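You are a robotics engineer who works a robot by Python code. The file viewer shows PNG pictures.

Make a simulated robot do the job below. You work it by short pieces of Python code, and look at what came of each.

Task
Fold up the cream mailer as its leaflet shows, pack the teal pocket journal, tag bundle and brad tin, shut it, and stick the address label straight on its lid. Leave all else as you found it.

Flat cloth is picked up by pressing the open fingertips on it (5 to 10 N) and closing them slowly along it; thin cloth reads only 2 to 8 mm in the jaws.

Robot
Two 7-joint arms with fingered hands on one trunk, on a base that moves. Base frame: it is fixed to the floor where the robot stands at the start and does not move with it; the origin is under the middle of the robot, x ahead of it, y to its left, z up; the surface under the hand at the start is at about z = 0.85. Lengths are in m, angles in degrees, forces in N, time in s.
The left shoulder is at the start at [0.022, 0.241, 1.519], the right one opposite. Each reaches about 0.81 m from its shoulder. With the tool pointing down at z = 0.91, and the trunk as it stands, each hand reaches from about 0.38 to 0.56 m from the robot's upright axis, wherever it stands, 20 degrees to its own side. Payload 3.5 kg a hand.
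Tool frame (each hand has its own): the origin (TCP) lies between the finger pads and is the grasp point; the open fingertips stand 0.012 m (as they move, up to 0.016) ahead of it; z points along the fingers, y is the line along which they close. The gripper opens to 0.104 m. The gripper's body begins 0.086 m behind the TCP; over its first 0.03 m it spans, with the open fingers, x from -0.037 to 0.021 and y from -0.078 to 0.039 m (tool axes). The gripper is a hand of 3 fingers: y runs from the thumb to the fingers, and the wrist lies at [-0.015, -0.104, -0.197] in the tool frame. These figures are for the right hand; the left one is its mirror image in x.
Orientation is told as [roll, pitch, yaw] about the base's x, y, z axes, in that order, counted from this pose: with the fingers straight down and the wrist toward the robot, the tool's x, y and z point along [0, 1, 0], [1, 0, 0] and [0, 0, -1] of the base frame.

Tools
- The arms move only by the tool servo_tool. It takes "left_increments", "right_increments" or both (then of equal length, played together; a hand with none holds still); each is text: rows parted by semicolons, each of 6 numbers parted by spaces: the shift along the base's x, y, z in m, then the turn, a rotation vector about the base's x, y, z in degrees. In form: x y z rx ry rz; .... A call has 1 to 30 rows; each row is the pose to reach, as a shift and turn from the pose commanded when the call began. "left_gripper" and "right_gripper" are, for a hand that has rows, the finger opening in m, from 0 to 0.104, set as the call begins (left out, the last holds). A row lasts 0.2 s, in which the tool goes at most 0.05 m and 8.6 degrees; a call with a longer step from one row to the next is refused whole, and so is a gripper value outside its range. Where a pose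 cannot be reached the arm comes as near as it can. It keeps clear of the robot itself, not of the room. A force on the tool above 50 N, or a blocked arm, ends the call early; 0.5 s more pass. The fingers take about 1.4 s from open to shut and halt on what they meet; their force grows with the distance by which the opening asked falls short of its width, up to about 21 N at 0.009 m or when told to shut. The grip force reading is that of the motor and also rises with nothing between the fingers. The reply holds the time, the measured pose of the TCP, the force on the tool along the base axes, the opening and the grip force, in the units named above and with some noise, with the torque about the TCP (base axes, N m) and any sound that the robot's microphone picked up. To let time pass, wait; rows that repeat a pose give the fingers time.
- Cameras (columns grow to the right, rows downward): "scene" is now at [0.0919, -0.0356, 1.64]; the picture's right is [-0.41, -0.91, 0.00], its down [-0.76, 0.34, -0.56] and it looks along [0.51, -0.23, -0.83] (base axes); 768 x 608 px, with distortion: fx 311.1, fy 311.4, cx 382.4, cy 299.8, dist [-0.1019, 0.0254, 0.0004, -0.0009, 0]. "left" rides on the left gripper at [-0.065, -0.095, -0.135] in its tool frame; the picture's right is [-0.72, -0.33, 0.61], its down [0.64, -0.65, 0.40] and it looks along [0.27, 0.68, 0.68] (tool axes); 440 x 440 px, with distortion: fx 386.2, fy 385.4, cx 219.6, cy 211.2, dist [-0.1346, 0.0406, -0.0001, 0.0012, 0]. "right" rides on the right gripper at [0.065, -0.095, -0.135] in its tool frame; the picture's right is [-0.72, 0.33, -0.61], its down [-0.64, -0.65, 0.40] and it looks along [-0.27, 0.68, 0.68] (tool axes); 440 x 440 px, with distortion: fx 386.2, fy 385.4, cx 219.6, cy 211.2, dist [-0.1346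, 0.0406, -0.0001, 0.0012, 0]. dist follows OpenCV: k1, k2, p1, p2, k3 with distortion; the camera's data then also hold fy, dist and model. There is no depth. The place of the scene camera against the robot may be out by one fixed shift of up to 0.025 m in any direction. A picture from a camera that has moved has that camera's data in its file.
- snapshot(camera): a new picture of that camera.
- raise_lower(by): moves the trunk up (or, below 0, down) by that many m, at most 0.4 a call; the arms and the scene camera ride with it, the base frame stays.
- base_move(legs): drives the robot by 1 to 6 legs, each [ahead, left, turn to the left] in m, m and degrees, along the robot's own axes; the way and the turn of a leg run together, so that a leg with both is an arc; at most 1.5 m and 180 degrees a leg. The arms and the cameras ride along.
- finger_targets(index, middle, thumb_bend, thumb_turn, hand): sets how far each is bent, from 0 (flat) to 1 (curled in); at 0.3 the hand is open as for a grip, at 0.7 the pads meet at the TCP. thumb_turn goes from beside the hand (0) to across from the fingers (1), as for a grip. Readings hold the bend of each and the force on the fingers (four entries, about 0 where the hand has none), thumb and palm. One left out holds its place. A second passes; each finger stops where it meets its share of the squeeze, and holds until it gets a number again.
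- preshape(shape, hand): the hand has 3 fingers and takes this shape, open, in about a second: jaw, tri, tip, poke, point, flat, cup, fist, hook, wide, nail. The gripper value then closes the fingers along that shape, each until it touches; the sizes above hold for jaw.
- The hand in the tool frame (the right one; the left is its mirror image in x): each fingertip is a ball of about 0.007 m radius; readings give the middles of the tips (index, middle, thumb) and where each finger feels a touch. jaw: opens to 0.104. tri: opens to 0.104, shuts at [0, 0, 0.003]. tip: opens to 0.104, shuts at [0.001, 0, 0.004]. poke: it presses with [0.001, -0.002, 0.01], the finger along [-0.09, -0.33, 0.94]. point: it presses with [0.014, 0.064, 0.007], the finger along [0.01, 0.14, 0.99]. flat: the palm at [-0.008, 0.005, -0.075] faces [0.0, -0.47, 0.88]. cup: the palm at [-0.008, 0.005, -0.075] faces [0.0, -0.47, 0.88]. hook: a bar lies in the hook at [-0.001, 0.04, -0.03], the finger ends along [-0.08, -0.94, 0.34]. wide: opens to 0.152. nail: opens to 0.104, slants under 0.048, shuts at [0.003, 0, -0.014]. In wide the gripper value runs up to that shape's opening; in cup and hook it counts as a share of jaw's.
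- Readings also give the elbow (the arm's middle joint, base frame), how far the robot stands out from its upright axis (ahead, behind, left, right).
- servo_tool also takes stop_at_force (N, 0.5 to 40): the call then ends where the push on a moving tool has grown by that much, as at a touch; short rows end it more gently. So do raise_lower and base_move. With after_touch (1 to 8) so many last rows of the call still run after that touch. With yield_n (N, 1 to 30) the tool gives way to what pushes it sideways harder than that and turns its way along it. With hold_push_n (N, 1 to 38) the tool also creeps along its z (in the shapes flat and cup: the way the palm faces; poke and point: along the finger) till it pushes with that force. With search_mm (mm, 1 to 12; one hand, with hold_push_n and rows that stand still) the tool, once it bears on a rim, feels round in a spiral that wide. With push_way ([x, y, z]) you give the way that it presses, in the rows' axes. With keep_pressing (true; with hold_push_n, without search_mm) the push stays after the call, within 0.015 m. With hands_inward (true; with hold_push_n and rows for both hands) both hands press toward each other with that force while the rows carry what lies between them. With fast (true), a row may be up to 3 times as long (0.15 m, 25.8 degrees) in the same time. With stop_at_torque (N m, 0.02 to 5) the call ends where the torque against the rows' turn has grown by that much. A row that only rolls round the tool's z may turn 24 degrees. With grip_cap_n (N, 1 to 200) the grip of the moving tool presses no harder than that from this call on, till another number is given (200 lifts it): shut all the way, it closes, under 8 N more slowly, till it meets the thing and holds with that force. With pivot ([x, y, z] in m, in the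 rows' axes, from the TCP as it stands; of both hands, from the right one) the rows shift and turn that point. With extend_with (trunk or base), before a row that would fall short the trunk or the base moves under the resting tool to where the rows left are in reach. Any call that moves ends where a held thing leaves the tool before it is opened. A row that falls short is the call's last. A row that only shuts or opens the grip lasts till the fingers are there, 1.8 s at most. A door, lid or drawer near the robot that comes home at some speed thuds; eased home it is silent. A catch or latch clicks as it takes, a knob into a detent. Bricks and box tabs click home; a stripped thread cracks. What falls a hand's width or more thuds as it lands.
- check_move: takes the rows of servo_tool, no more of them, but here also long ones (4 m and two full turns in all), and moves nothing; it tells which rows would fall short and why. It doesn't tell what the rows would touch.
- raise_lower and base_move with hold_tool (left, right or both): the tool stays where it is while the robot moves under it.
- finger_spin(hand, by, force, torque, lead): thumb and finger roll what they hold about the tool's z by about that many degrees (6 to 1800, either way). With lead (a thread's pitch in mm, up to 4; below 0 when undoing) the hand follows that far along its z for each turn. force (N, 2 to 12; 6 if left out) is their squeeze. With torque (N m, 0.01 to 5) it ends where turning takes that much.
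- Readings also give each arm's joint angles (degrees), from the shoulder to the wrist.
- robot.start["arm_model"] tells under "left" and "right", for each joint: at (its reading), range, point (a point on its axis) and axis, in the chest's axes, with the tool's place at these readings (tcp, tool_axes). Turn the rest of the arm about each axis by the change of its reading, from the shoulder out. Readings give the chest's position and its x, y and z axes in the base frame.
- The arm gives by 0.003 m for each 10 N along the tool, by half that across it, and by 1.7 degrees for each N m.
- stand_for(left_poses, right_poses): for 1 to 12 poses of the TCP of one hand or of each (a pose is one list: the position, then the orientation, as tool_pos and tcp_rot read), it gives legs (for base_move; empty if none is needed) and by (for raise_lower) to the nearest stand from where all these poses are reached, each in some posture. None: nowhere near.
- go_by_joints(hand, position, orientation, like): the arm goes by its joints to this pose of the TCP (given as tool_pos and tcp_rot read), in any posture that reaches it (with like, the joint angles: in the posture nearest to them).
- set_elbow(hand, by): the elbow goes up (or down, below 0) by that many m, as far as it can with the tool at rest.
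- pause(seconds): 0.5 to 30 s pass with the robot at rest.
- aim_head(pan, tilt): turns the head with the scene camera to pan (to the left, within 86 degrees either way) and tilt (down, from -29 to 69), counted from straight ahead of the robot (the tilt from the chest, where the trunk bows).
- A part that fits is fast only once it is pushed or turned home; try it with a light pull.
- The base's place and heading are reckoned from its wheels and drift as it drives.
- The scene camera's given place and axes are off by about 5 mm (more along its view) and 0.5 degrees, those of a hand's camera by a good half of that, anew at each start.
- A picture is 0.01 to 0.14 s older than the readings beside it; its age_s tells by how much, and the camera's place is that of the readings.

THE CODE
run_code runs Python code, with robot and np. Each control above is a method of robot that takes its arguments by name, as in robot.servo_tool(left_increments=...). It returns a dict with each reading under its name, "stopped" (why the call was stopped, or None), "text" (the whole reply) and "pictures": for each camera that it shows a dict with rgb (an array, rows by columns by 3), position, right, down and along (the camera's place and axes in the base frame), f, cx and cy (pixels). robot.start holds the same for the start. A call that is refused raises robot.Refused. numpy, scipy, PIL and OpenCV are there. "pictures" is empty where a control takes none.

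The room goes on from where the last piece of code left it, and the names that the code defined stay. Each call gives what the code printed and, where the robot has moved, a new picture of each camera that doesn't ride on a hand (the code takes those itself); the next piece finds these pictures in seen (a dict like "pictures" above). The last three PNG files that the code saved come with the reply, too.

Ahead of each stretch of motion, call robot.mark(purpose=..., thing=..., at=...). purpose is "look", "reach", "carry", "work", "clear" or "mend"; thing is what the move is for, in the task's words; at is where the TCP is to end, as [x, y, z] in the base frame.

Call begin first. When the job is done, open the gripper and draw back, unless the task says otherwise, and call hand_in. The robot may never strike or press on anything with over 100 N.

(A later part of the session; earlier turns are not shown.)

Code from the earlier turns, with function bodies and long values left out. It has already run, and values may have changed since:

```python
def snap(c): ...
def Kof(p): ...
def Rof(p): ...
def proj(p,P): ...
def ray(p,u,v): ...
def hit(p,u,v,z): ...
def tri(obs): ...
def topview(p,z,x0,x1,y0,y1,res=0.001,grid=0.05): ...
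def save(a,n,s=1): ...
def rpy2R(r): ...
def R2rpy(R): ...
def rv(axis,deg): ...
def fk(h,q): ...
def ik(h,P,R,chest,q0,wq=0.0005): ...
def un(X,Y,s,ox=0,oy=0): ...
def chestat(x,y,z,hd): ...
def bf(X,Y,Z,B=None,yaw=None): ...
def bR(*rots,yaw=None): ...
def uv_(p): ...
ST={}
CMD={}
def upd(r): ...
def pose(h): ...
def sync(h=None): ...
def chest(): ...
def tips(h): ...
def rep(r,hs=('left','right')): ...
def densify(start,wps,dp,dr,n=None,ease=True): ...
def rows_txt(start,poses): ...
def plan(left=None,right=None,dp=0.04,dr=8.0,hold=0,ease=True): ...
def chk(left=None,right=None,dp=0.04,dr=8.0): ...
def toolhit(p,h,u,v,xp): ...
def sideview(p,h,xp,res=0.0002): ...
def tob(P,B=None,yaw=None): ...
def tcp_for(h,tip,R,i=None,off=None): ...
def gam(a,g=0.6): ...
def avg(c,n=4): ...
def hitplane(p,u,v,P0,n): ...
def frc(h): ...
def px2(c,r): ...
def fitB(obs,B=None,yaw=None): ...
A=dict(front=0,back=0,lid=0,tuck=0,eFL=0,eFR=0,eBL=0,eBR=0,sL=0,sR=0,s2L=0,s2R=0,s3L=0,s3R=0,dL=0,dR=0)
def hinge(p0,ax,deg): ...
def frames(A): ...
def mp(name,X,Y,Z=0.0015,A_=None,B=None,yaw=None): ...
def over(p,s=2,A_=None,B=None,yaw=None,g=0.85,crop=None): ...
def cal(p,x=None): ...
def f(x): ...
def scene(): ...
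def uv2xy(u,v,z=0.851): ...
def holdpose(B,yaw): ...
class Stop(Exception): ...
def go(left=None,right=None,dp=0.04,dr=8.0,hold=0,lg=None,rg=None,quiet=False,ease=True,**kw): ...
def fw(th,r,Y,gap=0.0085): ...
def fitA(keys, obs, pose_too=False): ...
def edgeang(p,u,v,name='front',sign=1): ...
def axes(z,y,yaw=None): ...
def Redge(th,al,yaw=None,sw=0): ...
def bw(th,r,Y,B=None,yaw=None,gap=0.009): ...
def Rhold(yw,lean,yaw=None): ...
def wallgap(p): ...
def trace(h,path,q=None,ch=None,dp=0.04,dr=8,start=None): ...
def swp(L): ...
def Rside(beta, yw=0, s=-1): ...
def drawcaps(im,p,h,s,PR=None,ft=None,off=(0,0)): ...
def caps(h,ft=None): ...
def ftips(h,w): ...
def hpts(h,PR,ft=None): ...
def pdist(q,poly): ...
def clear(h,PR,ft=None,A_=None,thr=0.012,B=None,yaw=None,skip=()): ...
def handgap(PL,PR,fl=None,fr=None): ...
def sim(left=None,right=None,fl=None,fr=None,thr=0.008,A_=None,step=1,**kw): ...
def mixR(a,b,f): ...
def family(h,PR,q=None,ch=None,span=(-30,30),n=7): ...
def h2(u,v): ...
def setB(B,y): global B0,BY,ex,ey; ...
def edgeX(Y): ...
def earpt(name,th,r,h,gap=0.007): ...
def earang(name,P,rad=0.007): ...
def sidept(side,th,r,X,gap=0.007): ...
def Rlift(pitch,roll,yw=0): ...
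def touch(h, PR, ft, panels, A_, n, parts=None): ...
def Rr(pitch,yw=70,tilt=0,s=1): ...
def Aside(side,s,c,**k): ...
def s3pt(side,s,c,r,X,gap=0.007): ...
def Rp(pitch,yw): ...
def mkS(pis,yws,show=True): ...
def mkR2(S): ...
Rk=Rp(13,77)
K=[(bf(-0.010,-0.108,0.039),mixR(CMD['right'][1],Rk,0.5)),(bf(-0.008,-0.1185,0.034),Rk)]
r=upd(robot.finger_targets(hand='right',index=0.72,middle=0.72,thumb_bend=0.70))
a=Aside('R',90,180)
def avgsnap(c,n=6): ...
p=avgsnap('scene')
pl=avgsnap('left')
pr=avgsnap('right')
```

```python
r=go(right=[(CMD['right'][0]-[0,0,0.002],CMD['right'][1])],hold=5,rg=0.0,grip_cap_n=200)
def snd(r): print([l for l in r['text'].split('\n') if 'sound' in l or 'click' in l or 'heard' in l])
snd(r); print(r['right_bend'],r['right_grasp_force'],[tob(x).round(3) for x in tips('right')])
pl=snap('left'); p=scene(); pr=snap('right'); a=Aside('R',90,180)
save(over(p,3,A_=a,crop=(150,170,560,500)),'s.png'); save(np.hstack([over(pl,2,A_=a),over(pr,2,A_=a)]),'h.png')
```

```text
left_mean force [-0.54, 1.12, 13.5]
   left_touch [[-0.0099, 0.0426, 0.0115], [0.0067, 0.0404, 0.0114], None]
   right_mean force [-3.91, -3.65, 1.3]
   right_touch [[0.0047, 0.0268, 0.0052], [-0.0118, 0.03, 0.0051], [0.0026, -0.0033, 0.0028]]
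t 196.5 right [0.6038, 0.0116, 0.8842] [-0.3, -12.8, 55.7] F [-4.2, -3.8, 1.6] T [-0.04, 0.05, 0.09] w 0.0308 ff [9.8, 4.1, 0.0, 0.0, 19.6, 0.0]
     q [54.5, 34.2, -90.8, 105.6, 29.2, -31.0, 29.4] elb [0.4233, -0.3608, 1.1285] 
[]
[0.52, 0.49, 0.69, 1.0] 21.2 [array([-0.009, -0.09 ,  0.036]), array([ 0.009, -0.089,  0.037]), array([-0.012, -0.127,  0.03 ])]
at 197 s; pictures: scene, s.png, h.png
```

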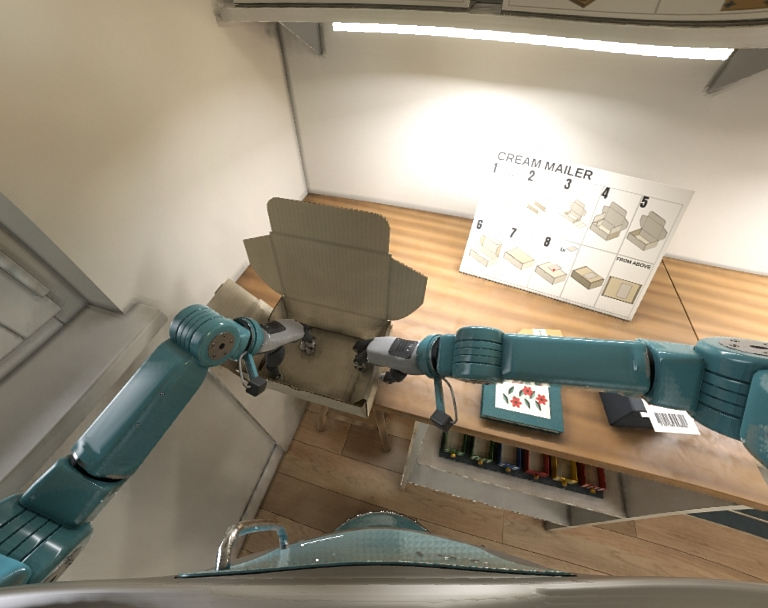

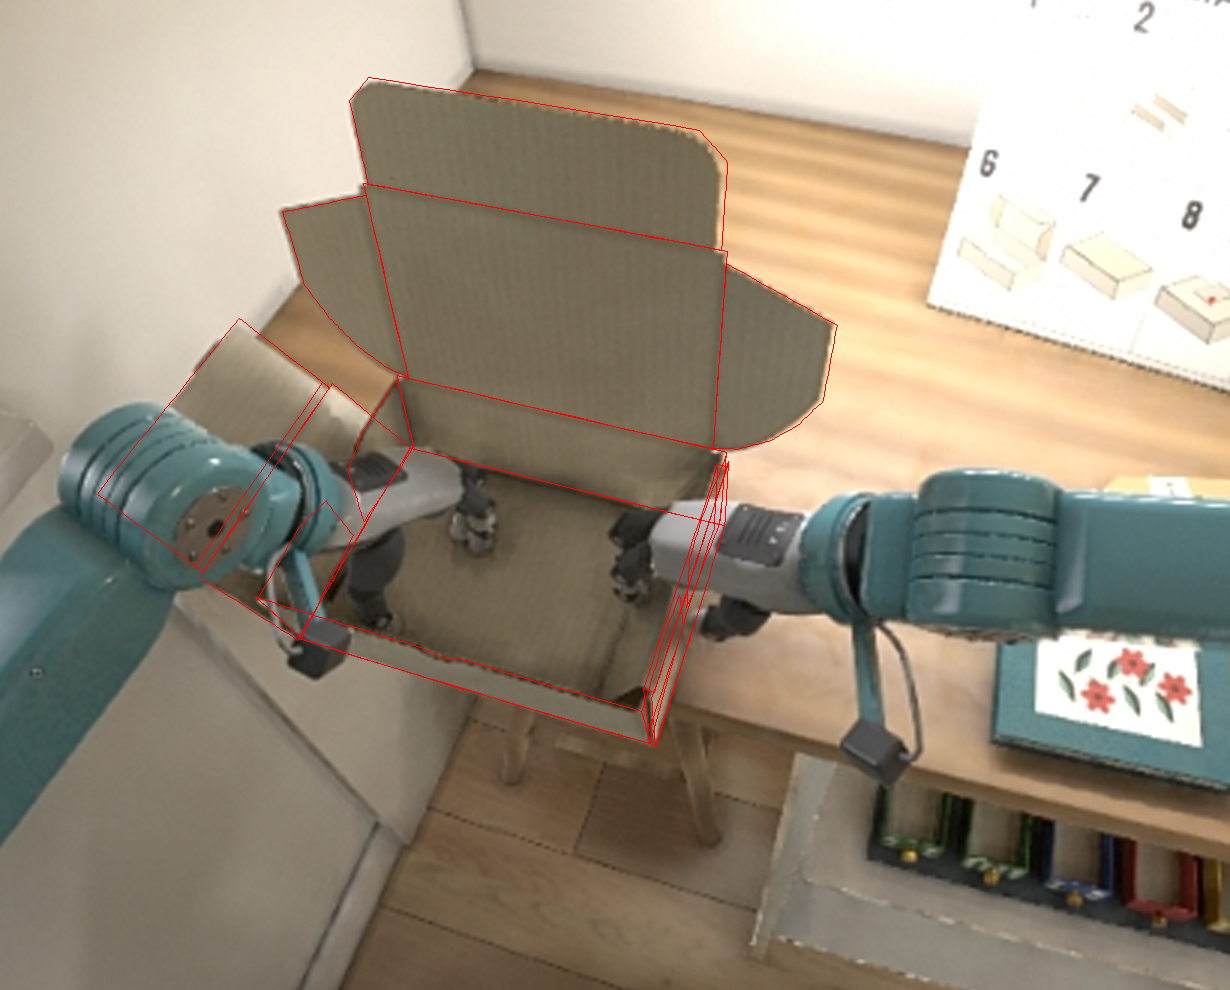

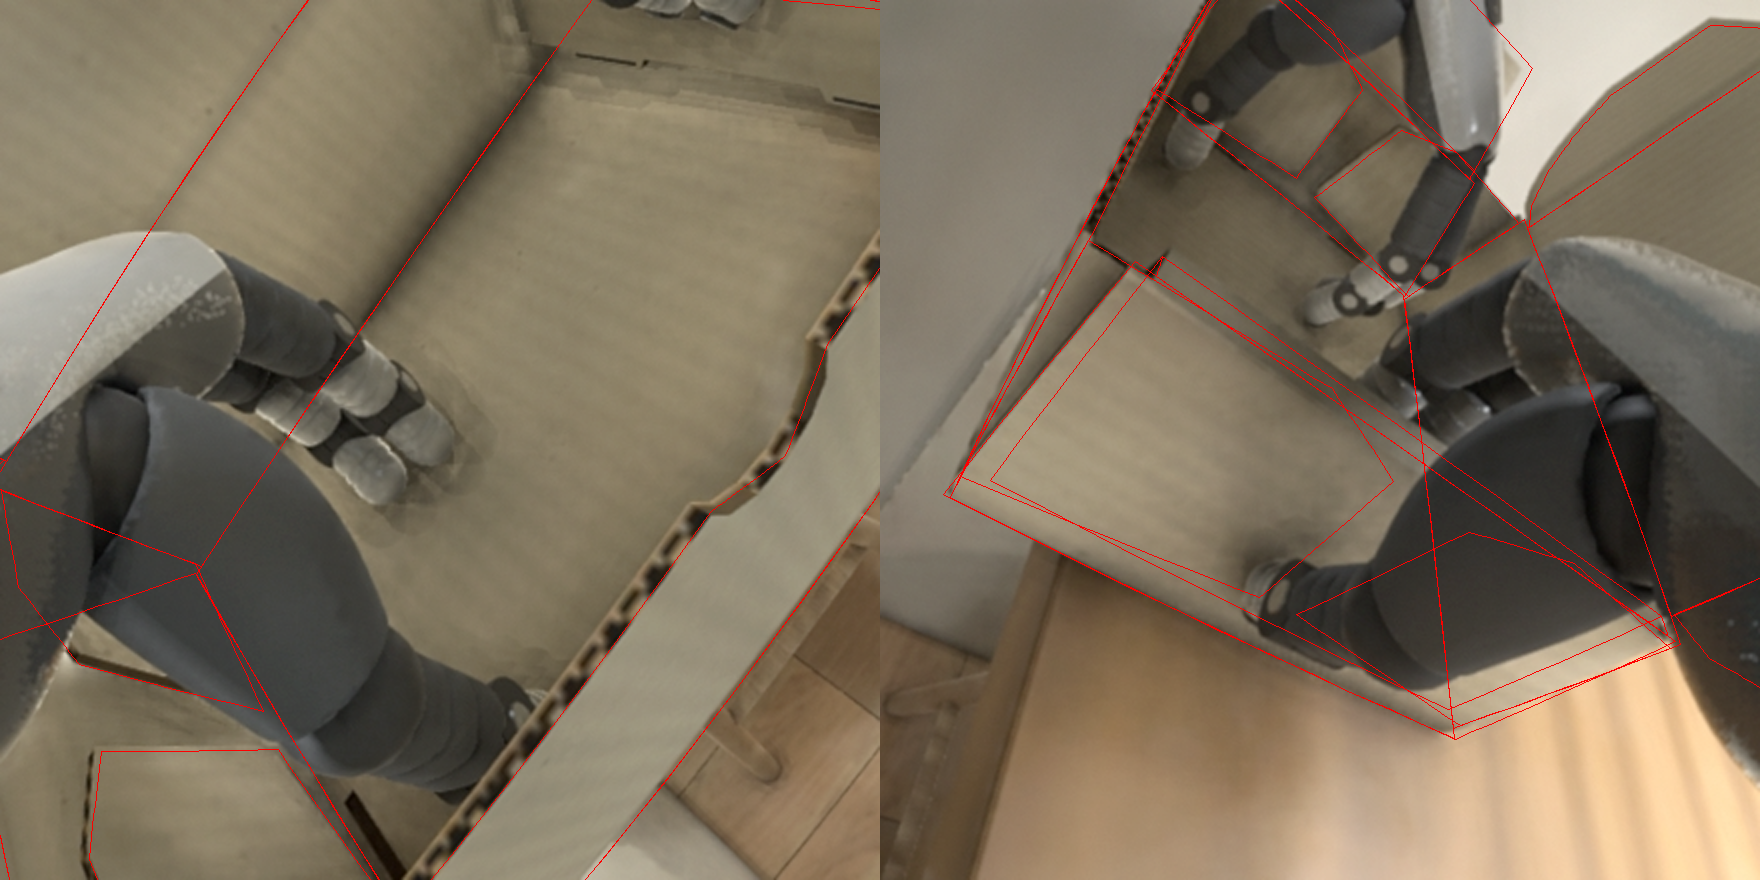

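```python
p=avgsnap('scene'); pl=avgsnap('left'); pr=avgsnap('right')
def enh(a):
    a=a.astype(float); lo,hi=np.percentile(a,1),np.percentile(a,99); return (np.clip((a-lo)/(hi-lo),0,1)*255).astype(np.uint8)
save(enh(pl['rgb'][0:90,220:440]),'a.png',7)
save(enh(p['rgb'][305:425,315:425]),'s.png',9)
save(enh(pr['rgb'][90:260,10:230]),'b.png',6)
print(tob(pl['position']),tob(pr['position']),tob(p['position']))
```

```text
[-0.12660801  0.01438582  0.1536    ] [-0.10118435 -0.22575266  0.1428    ] [-0.26458632 -0.19323405  0.55743618]
at 197 s; pictures: a.png, s.png, b.png
```

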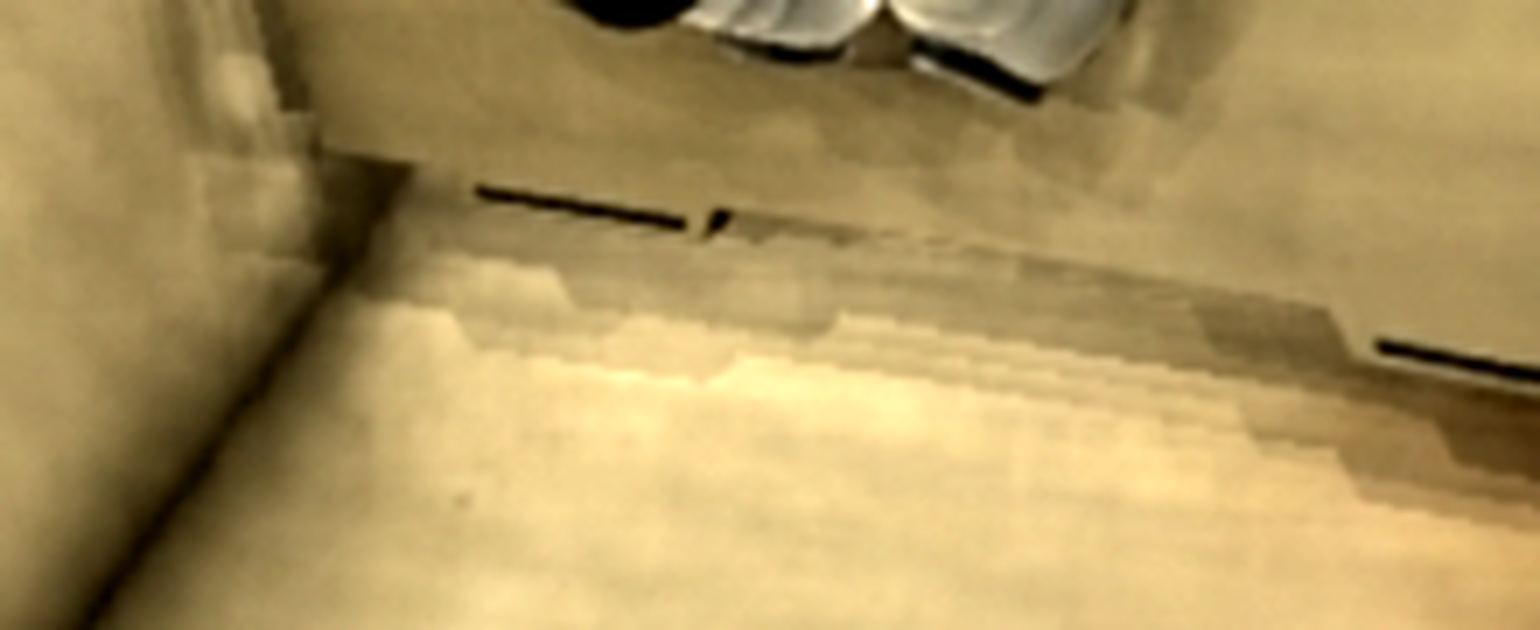

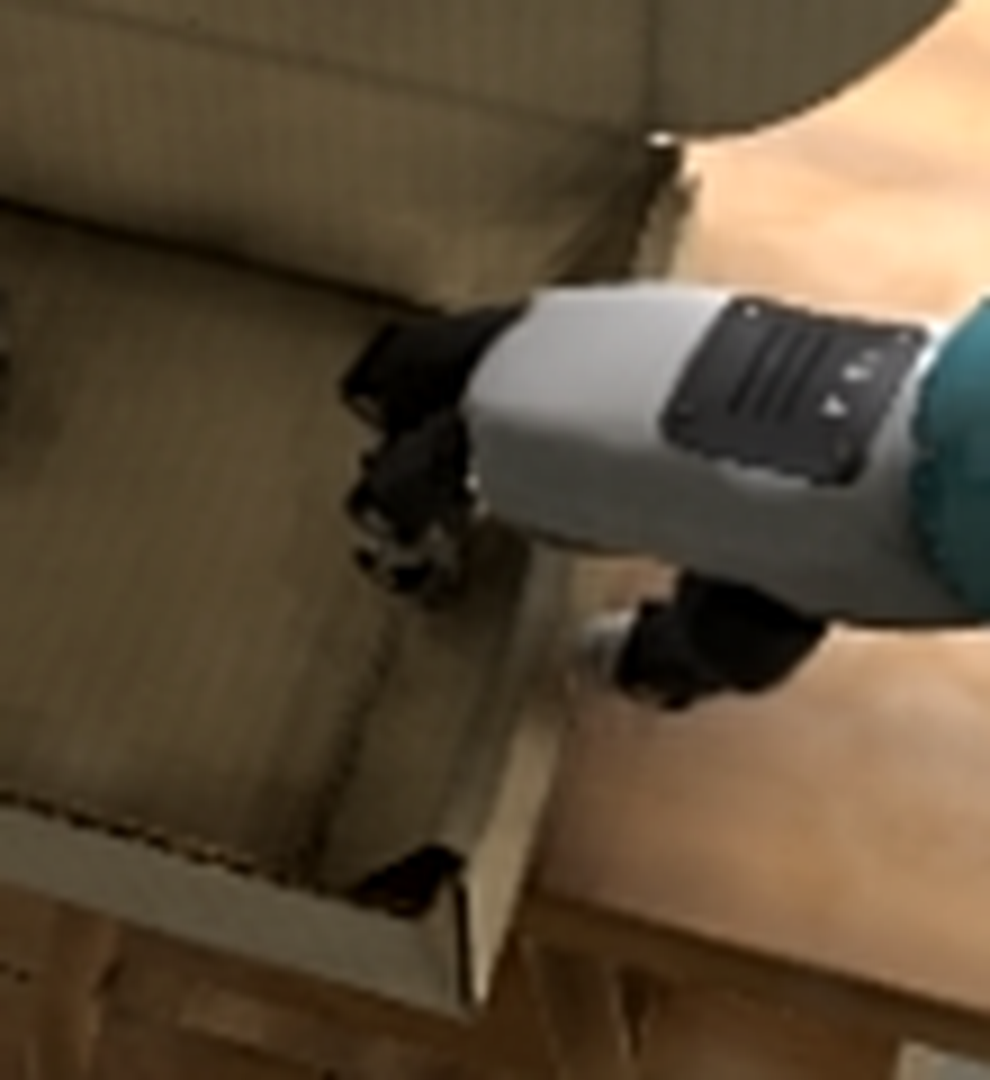

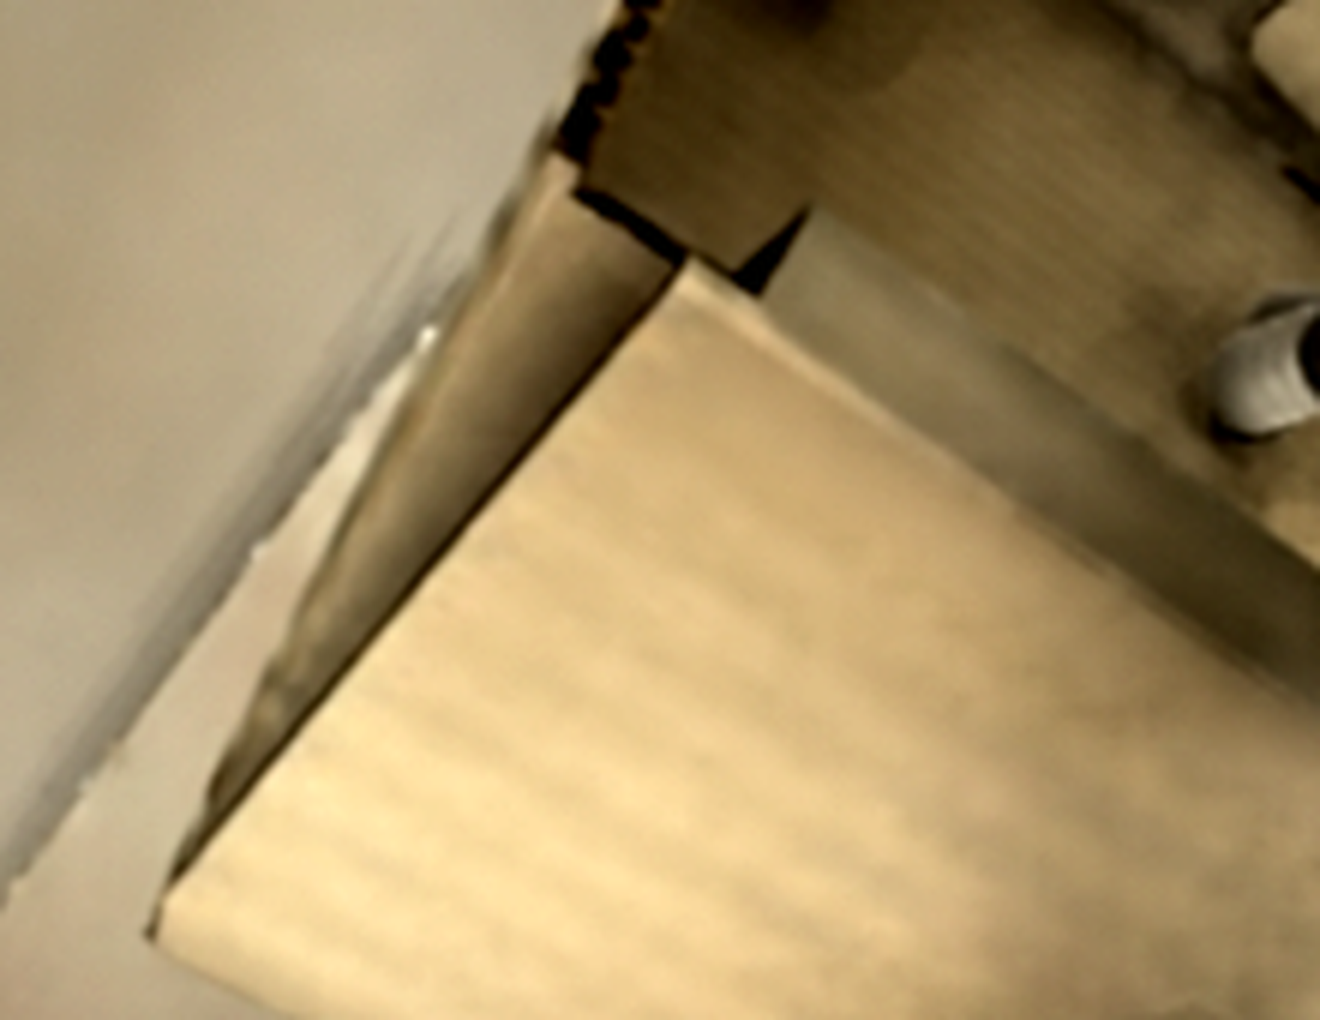

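```python
def cz(u,v,x0,y0,s): return ((u+0.5)/s-0.5+x0,(v+0.5)/s-0.5+y0)
def rayb(pp,uv):
    o=tob(pp['position']); d=tob(hit(pp,uv[0],uv[1],0.851))-o; return o,d/np.linalg.norm(d)
def yz(rays):
    M=[];b=[]
    for o,d in rays:
        n=np.array([-d[2],d[1]]); n/=np.linalg.norm(n); M.append(n); b.append(n@o[1:])
    s=np.linalg.lstsq(np.array(M),np.array(b),rcond=None)[0]; return s.round(4),(np.array(M)@s-b).round(4),[round((o+d*(s[1]-o[2])/d[2])[0],4) for o,d in rays]
print('flap edge',yz([rayb(pl,cz(735,212,220,0,7)),rayb(pl,cz(1325,308,220,0,7)),rayb(pl,cz(320,150,220,0,7)),rayb(p,cz(392,630,315,305,9)),rayb(p,cz(375,700,315,305,9))]))
print('tab tip',yz([rayb(pl,cz(700,241,220,0,7)),rayb(pl,cz(1350,360,220,0,7)),rayb(p,cz(330,800,315,305,9)),rayb(p,cz(316,860,315,305,9))]))
print('wall top corner',yz([rayb(pr,cz(688,258,10,90,6)),rayb(p,cz(468,862,315,305,9))]))
print('spine inner',yz([rayb(pr,cz(812,208,10,90,6)),rayb(p,cz(440,843,315,305,9))]))
print('wall foot',yz([rayb(pr,cz(150,935,10,90,6)),rayb(p,cz(478,1015,315,305,9))]))
print('front wall top corner',yz([rayb(pr,cz(565,150,10,90,6)),rayb(p,cz(420,915,315,305,9))]))
for X in (0.027,): 
    o,d=rayb(pl,cz(728,212,220,0,7)); print(o+d*(X-o[0])/d[0])
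```

```text
flap edge (array([-0.0814,  0.0191]), array([-0.0001, -0.    ,  0.0001, -0.0008,  0.0008]), [np.float64(0.0205), np.float64(-0.0287), np.float64(0.0688), np.float64(-0.012), np.float64(-0.0282)])
tab tip (array([-0.0805,  0.0157]), array([ 0.0001, -0.0001, -0.0007,  0.0007]), [np.float64(0.0255), np.float64(-0.03), np.float64(-0.0503), np.float64(-0.0632)])
wall top corner (array([-0.1196,  0.0739]), array([-0.,  0.]), [np.float64(-0.0819), np.float64(-0.0776)])
spine inner (array([-0.1144,  0.0778]), array([-0., -0.]), [np.float64(-0.0776), np.float64(-0.0771)])
wall foot (array([-0.1201,  0.0014]), array([0., 0.]), [np.float64(-0.081), np.float64(-0.0797)])
front wall top corner (array([-0.114 ,  0.0715]), array([0., 0.]), [np.float64(-0.0898), np.float64(-0.0885)])
[ 0.027      -0.08499858  0.01369551]
at 197 s; pictures: none, as the robot has not moved
```

```python
robot.mark(purpose='mend',thing='cream mailer right roll flap',at=pose('right')[0].round(3).tolist())
r=upd(robot.finger_targets(hand='right',index=0.41,middle=0.40,thumb_bend=0.655)); rep(r,('right',)); print(r['right_bend'],[tob(x).round(3) for x in tips('right')])
pl=snap('left'); p=scene(); pr=snap('right'); a={**A,'sR':90,'s2R':60,'s3R':75}
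save(over(p,3,A_=a,crop=(150,170,560,500)),'s.png'); save(np.hstack([over(pl,2,A_=a),over(pr,2,A_=a)]),'h.png')
save(enh(pr['rgb'][90:260,10:230]),'b.png',6)
```

```text
left_mean force [-0.98, 0.76, 14.11]
   left_touch [[-0.0106, 0.0423, 0.0125], [0.0084, 0.0405, 0.0117], None]
   right_mean force [-0.62, -0.23, 0.68]
   right_touch [None, [-0.0113, 0.0328, 0.0055], [0.0005, -0.0061, 0.0028]]
t 197.8 right [0.6062, 0.0134, 0.8828] [-0.2, -13.2, 55.6] F [0.7, 0.5, 0.0] T [-0.03, -0.01, 0.04] w 0.0424 ff [0.0, 1.8, 0.0, 0.1, 0.4, 0.0]
     q [54.3, 33.9, -90.6, 105.3, 29.0, -30.8, 29.5] elb [0.4265, -0.3608, 1.1296] 
[0.42, 0.46, 0.65, 1.0] [array([-0.005, -0.075,  0.038]), array([ 0.011, -0.084,  0.038]), array([-0.01 , -0.13 ,  0.027])]
at 198 s; pictures: scene, s.png, h.png, b.png
```

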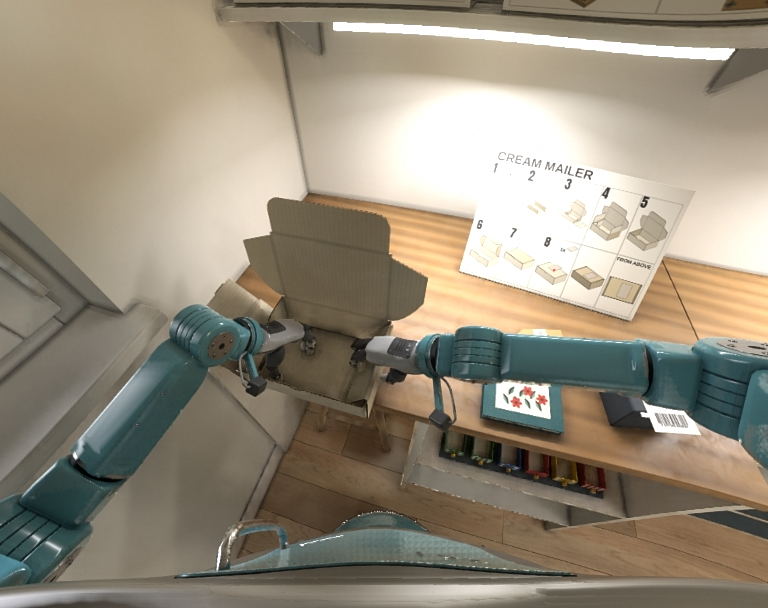

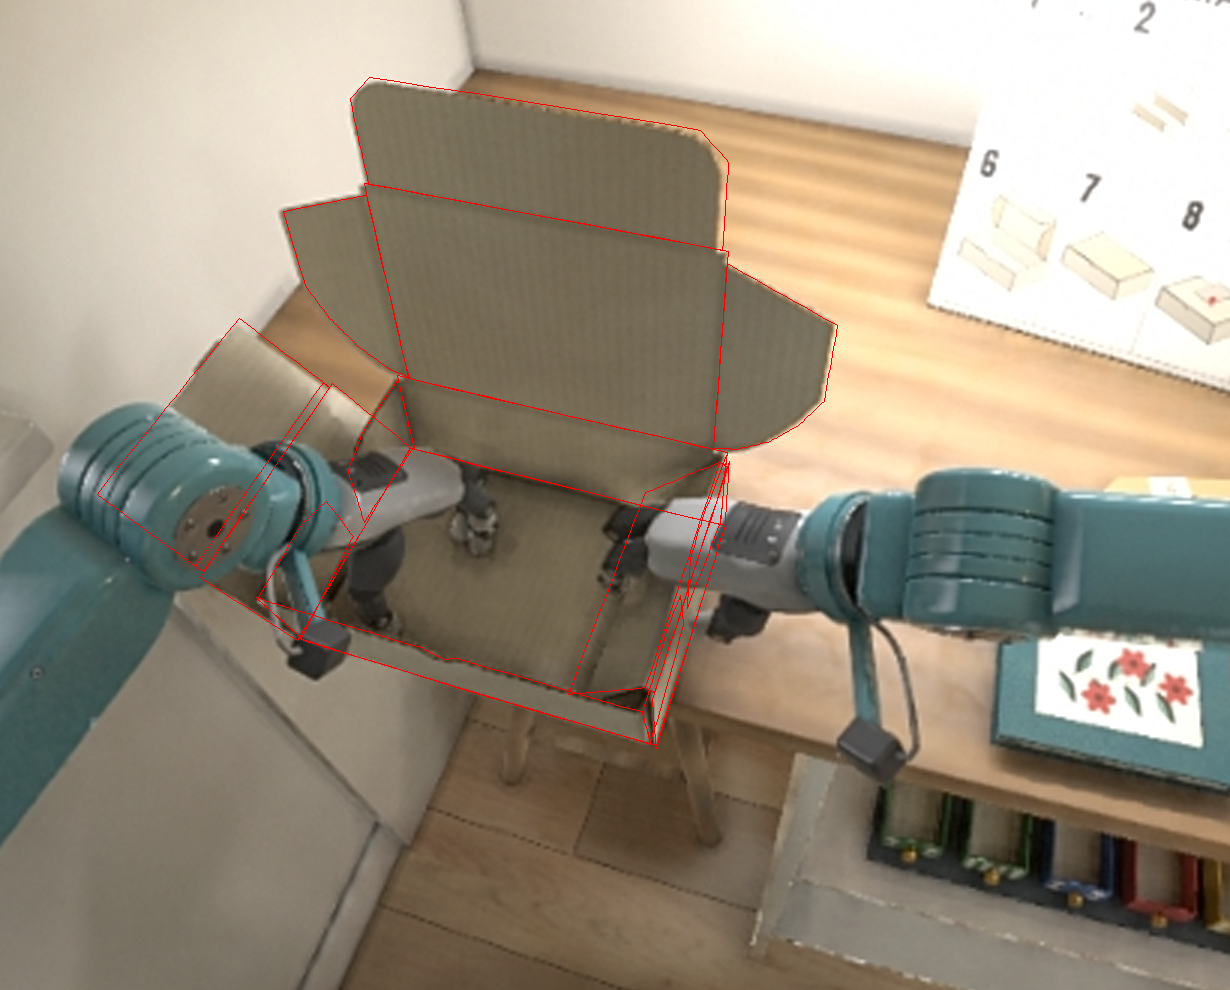

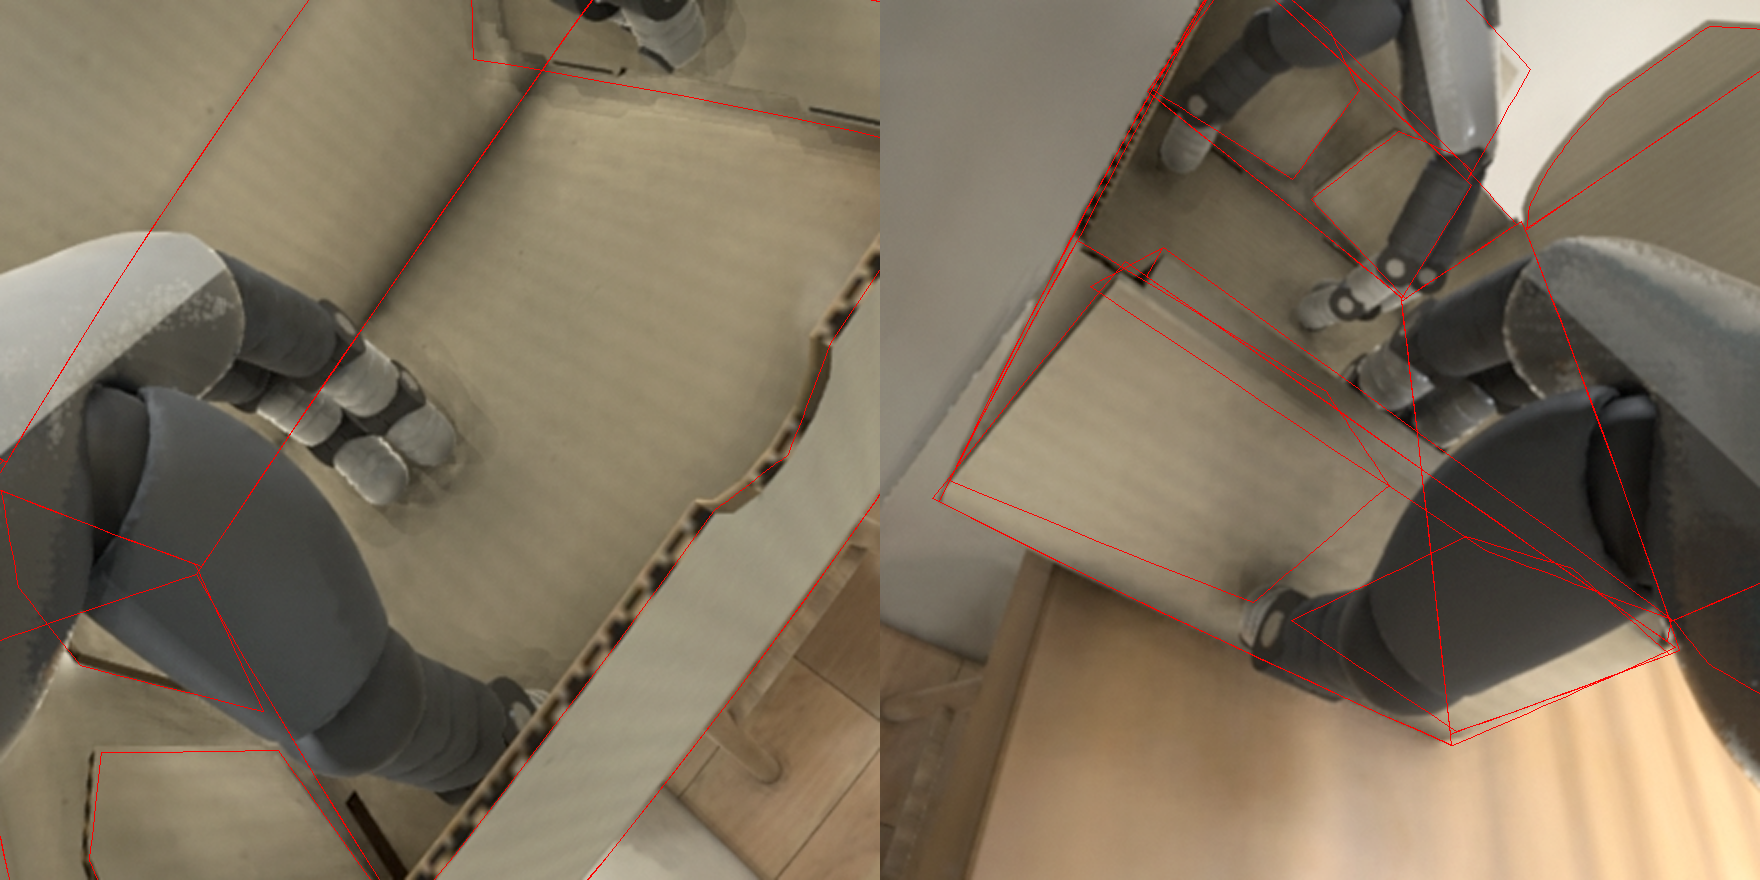

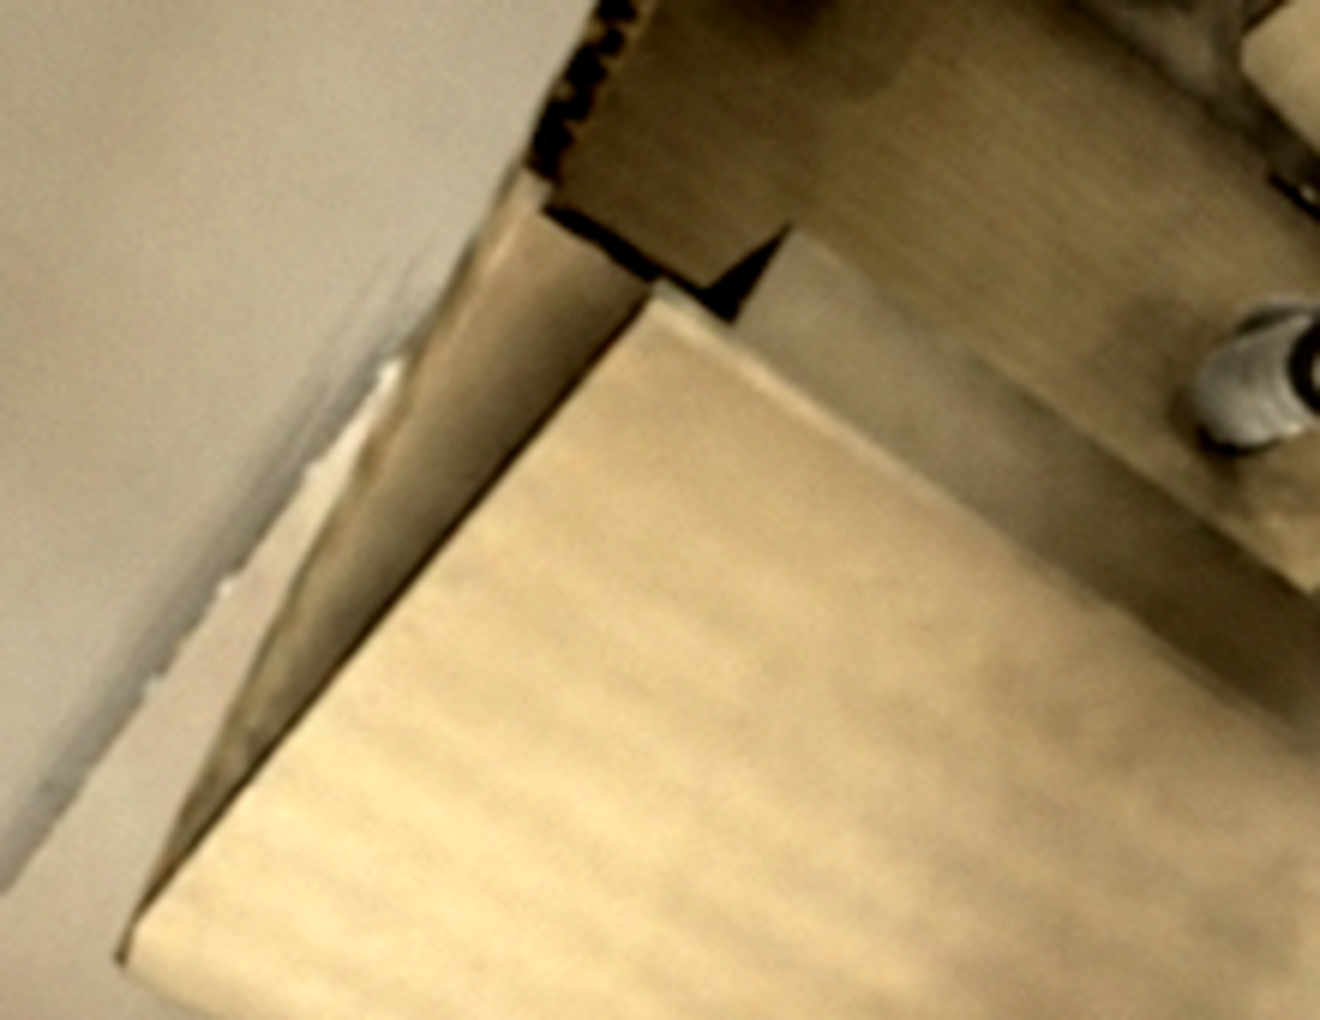

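```python
fl=np.array(ST['left_fingertips']); sync('left')
RLE=bR(('y',-1),('z',4.3))
PE=tcp_for('left',bf(0.041,0.1185,0.094),RLE,off=fl[0])
PLc,RLc=CMD['left']
Lp=[(PLc+[0,0,0.05],mixR(RLc,RLE,0.35)),(bf(-0.008,0.075,0.108),mixR(RLc,RLE,0.7)),(PE[0]+[0,0,0.008],RLE)]
sim(Lp,fl=fl,dp=0.03,thr=0.012); trace('left',Lp)
robot.mark(purpose='mend',thing='cream mailer left ears',at=PE[0].round(3).tolist())
r=go(Lp,dp=0.03,dr=7); sync('left')
print([tob(x).round(4) for x in tips('left')])
pl=snap('left'); p=scene(); pr=snap('right'); a={**A,'sR':90,'s2R':60,'s3R':86}
save(over(p,3,A_=a,crop=(150,170,560,500)),'s.png'); save(np.hstack([over(pl,2,A_=a),over(pr,2,A_=a)]),'h.png')
```

```text
0 L[-0.021  0.05   0.025] {'base': ('f1', 8), 'TABLE': ('f1', 11)}  
1 L[-0.021  0.05   0.05 ] {}  
2 L[-0.018  0.056  0.074] {}  
3 L[-0.011  0.068  0.097] {}  
4 L[-0.006  0.088  0.107] {}  
5 L[-0.001  0.112  0.106] {}  
6 L[0.001 0.121 0.106] {}  
0 [ 14.  26. -23. 117.  25. -78.   6.] err 0.000 0 elb [0.36 0.39 1.03] wr [0.58 0.24 1.12] wall 0.100 0.192
1 [ 18.  25. -19. 119.  24. -85.  12.] err 0.000 0 elb [0.38 0.39 1.03] wr [0.59 0.25 1.16] wall 0.096 0.208
2 [ 17.  27. -14. 116.  24. -82.  13.] err 0.000 0 elb [0.38 0.4  1.04] wr [0.6  0.28 1.15] wall 0.088 0.173
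!! left off by 0.0078
   right_touch [[0.0055, 0.0379, 0.008], None, [0.0046, -0.0047, 0.0026]]
t 199.7 left [0.7004, 0.2365, 0.95] [-0.2, 0.8, -17.2] F [0.5, -0.5, -0.4] T [0.04, 0.0, 0.03] w 0.0668 ff [0.0, 0.0, 0.0, 0.1, 0.1, 0.0]
     q [17.4, 27.4, -14.9, 114.6, 25.2, -82.4, 13.5] elb [0.382, 0.4053, 1.0425] wall 0.08
[array([0.0381, 0.1204, 0.0938]), array([0.0369, 0.137 , 0.0934]), array([-0.0423,  0.1201,  0.0966])]
at 200 s; pictures: scene, s.png, h.png
```

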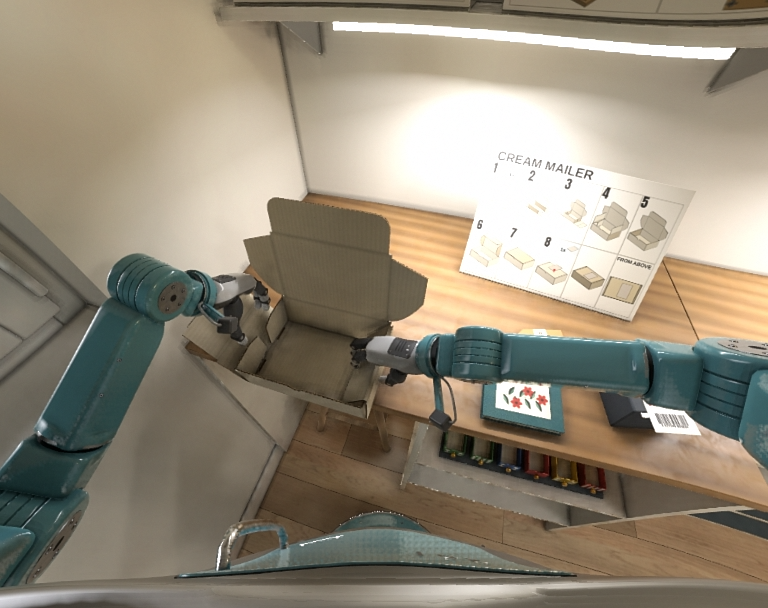

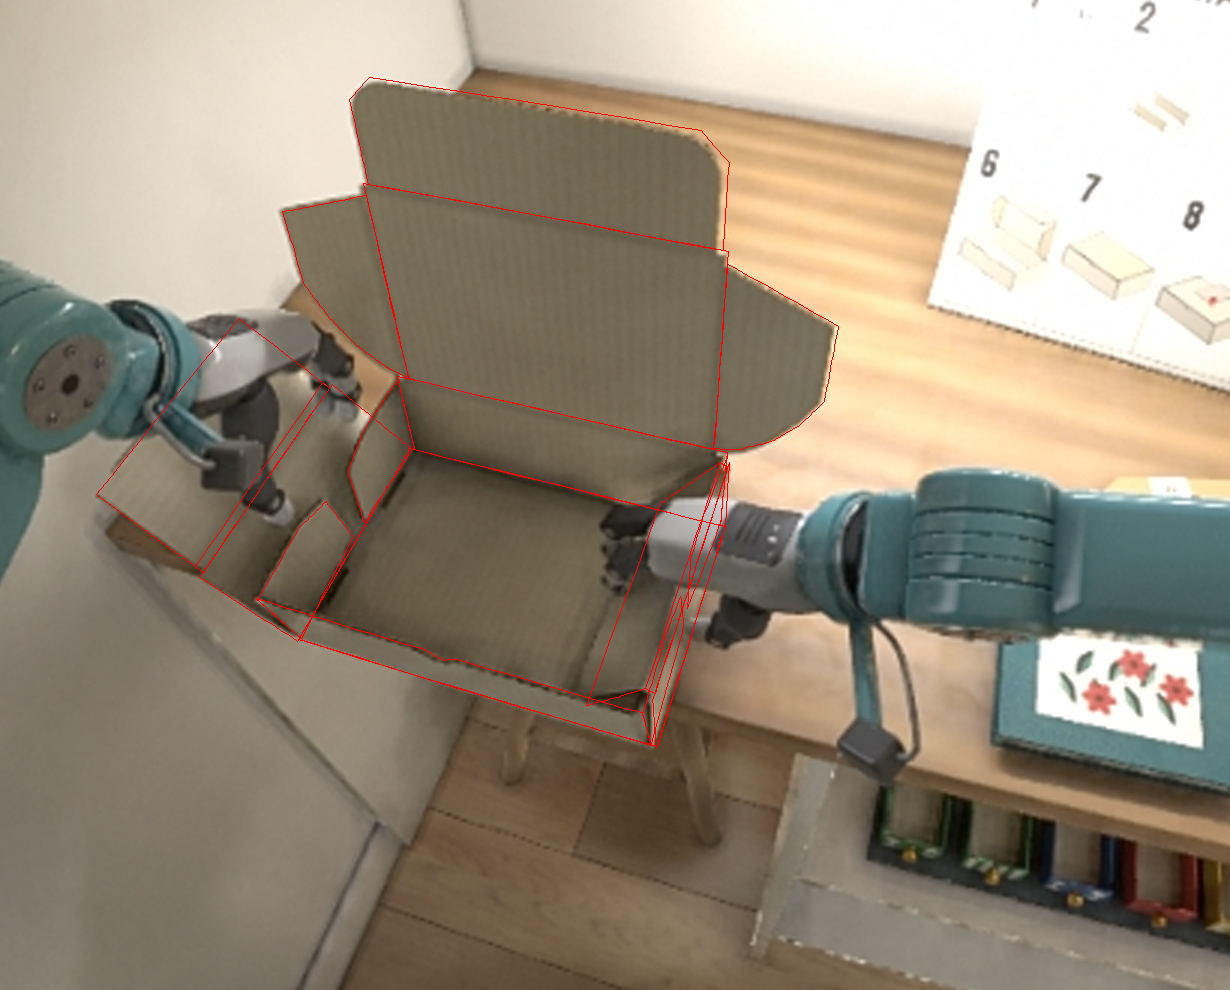

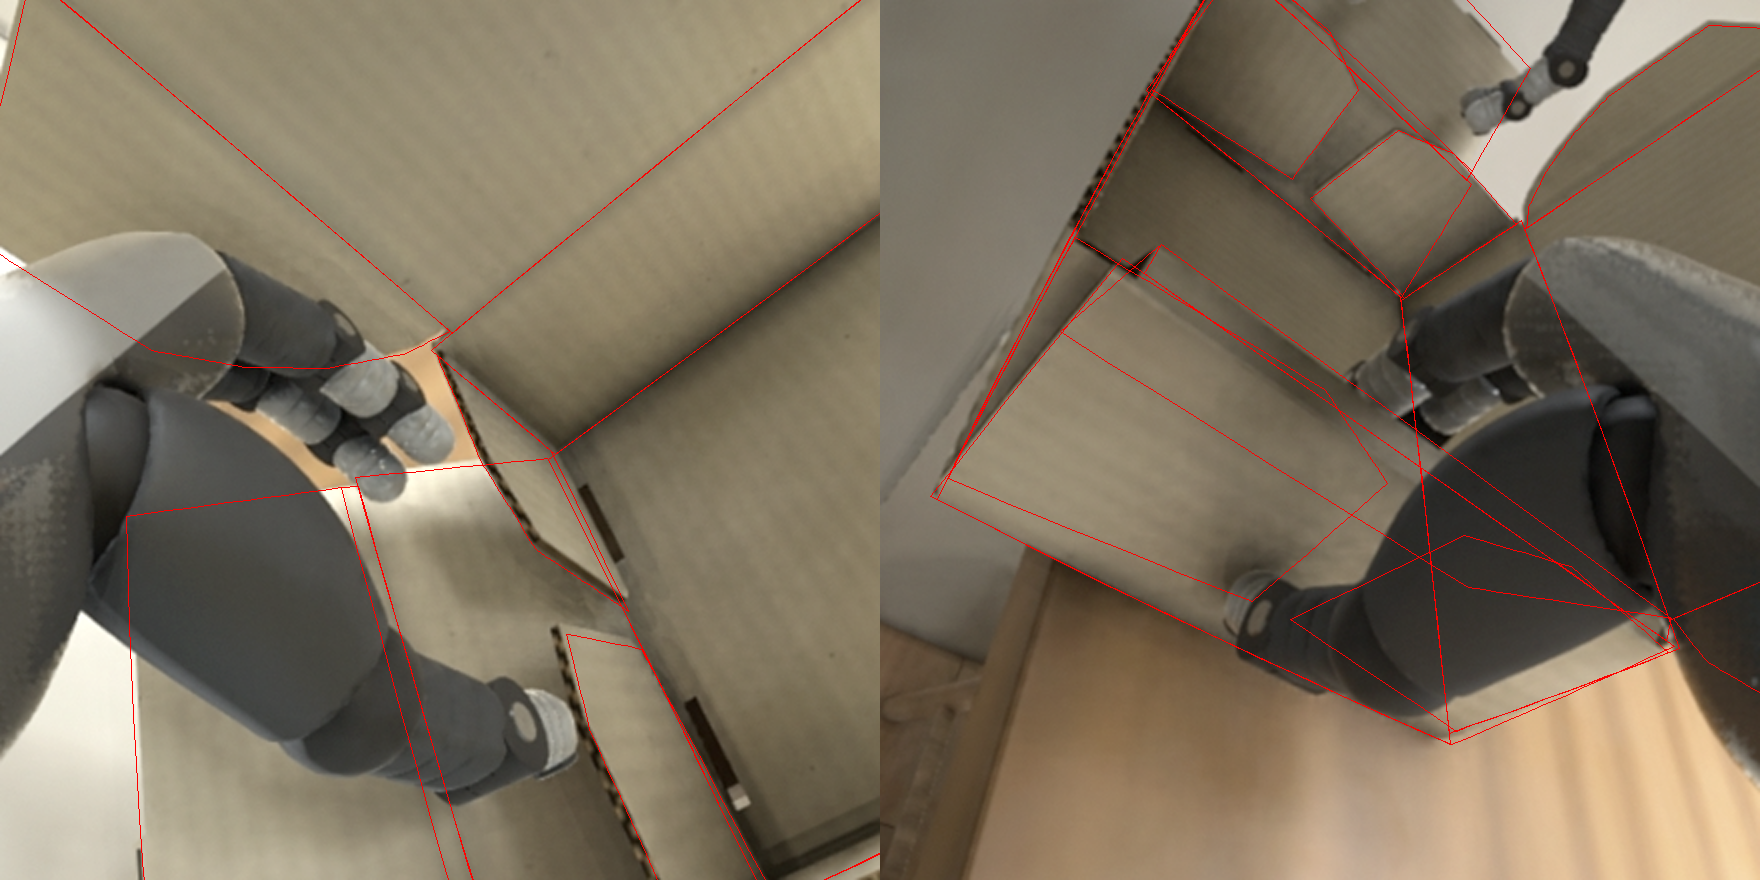

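```python
obs=[(pl,'eFL',(-0.136,0.193),h2(556,628)),(pl,'eFL',(-0.084,0.193),h2(638,645)),(pl,'eBL',(0.135,0.193),h2(534,540)),(pl,'eBL',(0.083,0.193),h2(626,599)),
     (pr,'eFL',(-0.136,0.193),h2(1360,90)),(pr,'eFL',(-0.084,0.193),h2(1296,172)),(pr,'eBL',(0.135,0.193),h2(1397,129)),(pr,'eBL',(0.083,0.193),h2(1314,193))]
a,_,_=fitA(['front','back','eFL','eBL'],obs); A.update(a)
eb=tob(mp('eBL',0.1485,0.163)); ef=tob(mp('eFL',-0.149,0.163)); print(eb,ef)
fl=np.array(ST['left_fingertips'])
d=fl[0]-fl[2]; yw=np.degrees(np.arctan2(eb[1]-ef[1],0.0805))+np.degrees(np.arctan2(-d[0],d[1])); print(yw)
RLE=bR(('y',-1.3),('z',yw))
PE=tcp_for('left',bf(0.041,eb[1],0.082),RLE,off=fl[0]); print(tob(PE[0]+RLE@fl[2]))
r=go([(PE[0]+[0,0,0.005],RLE),(PE[0]-[0,0,0.0065],RLE)],dp=0.004,hold=2,ease=False)
print([tob(x).round(4) for x in tips('left')])
pl=snap('left'); p=scene(); pr=snap('right'); a={**A,'front':90,'back':90,'sR':90,'s2R':60,'s3R':86}
save(over(p,3,A_=a,crop=(150,170,560,500)),'s.png'); save(np.hstack([over(pl,2,A_=a),over(pr,2,A_=a)]),'h.png')
```

```text
fit {'front': np.float64(83.2134), 'back': np.float64(81.5323), 'eFL': np.float64(89.0564), 'eBL': np.float64(91.9677)} res [ 3.1  3.8  0.1  2.9 -0.2 -0.2  1.2  3.9 -0.9 -0.3 -2.3  3.   3.1  1.1
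 -0.2  2.1]
[0.04602997 0.11645484 0.07538119] [-0.04391618  0.11874106  0.07483706]
2.3674446446479207
[-0.03938078  0.11873642  0.08188004]
   left_mean force [1.46, -0.55, 8.73]
   left_touch [[-0.0078, 0.0431, 0.0117], None, [0.0013, -0.0435, 0.0112]]
   right_mean force [0.22, -0.36, 0.52]
   right_touch [[0.0049, 0.0385, 0.008], None, [0.0056, -0.0058, 0.0029]]
t 201.7 left [0.7028, 0.2326, 0.9346] [-0.1, -1.5, -18.8] F [0.7, 0.5, 8.6] T [0.01, 0.12, -0.06] w 0.0655 ff [2.8, 0.1, 0.1, 0.0, 5.5, 0.0]
     q [15.1, 27.4, -15.3, 113.2, 24.6, -76.3, 11.5] elb [0.3713, 0.4077, 1.0345] wall 0.08
[array([0.0417, 0.1162, 0.0804]), array([0.0411, 0.1332, 0.0796]), array([-0.0376,  0.1204,  0.0792])]
at 202 s; pictures: scene, s.png, h.png
```

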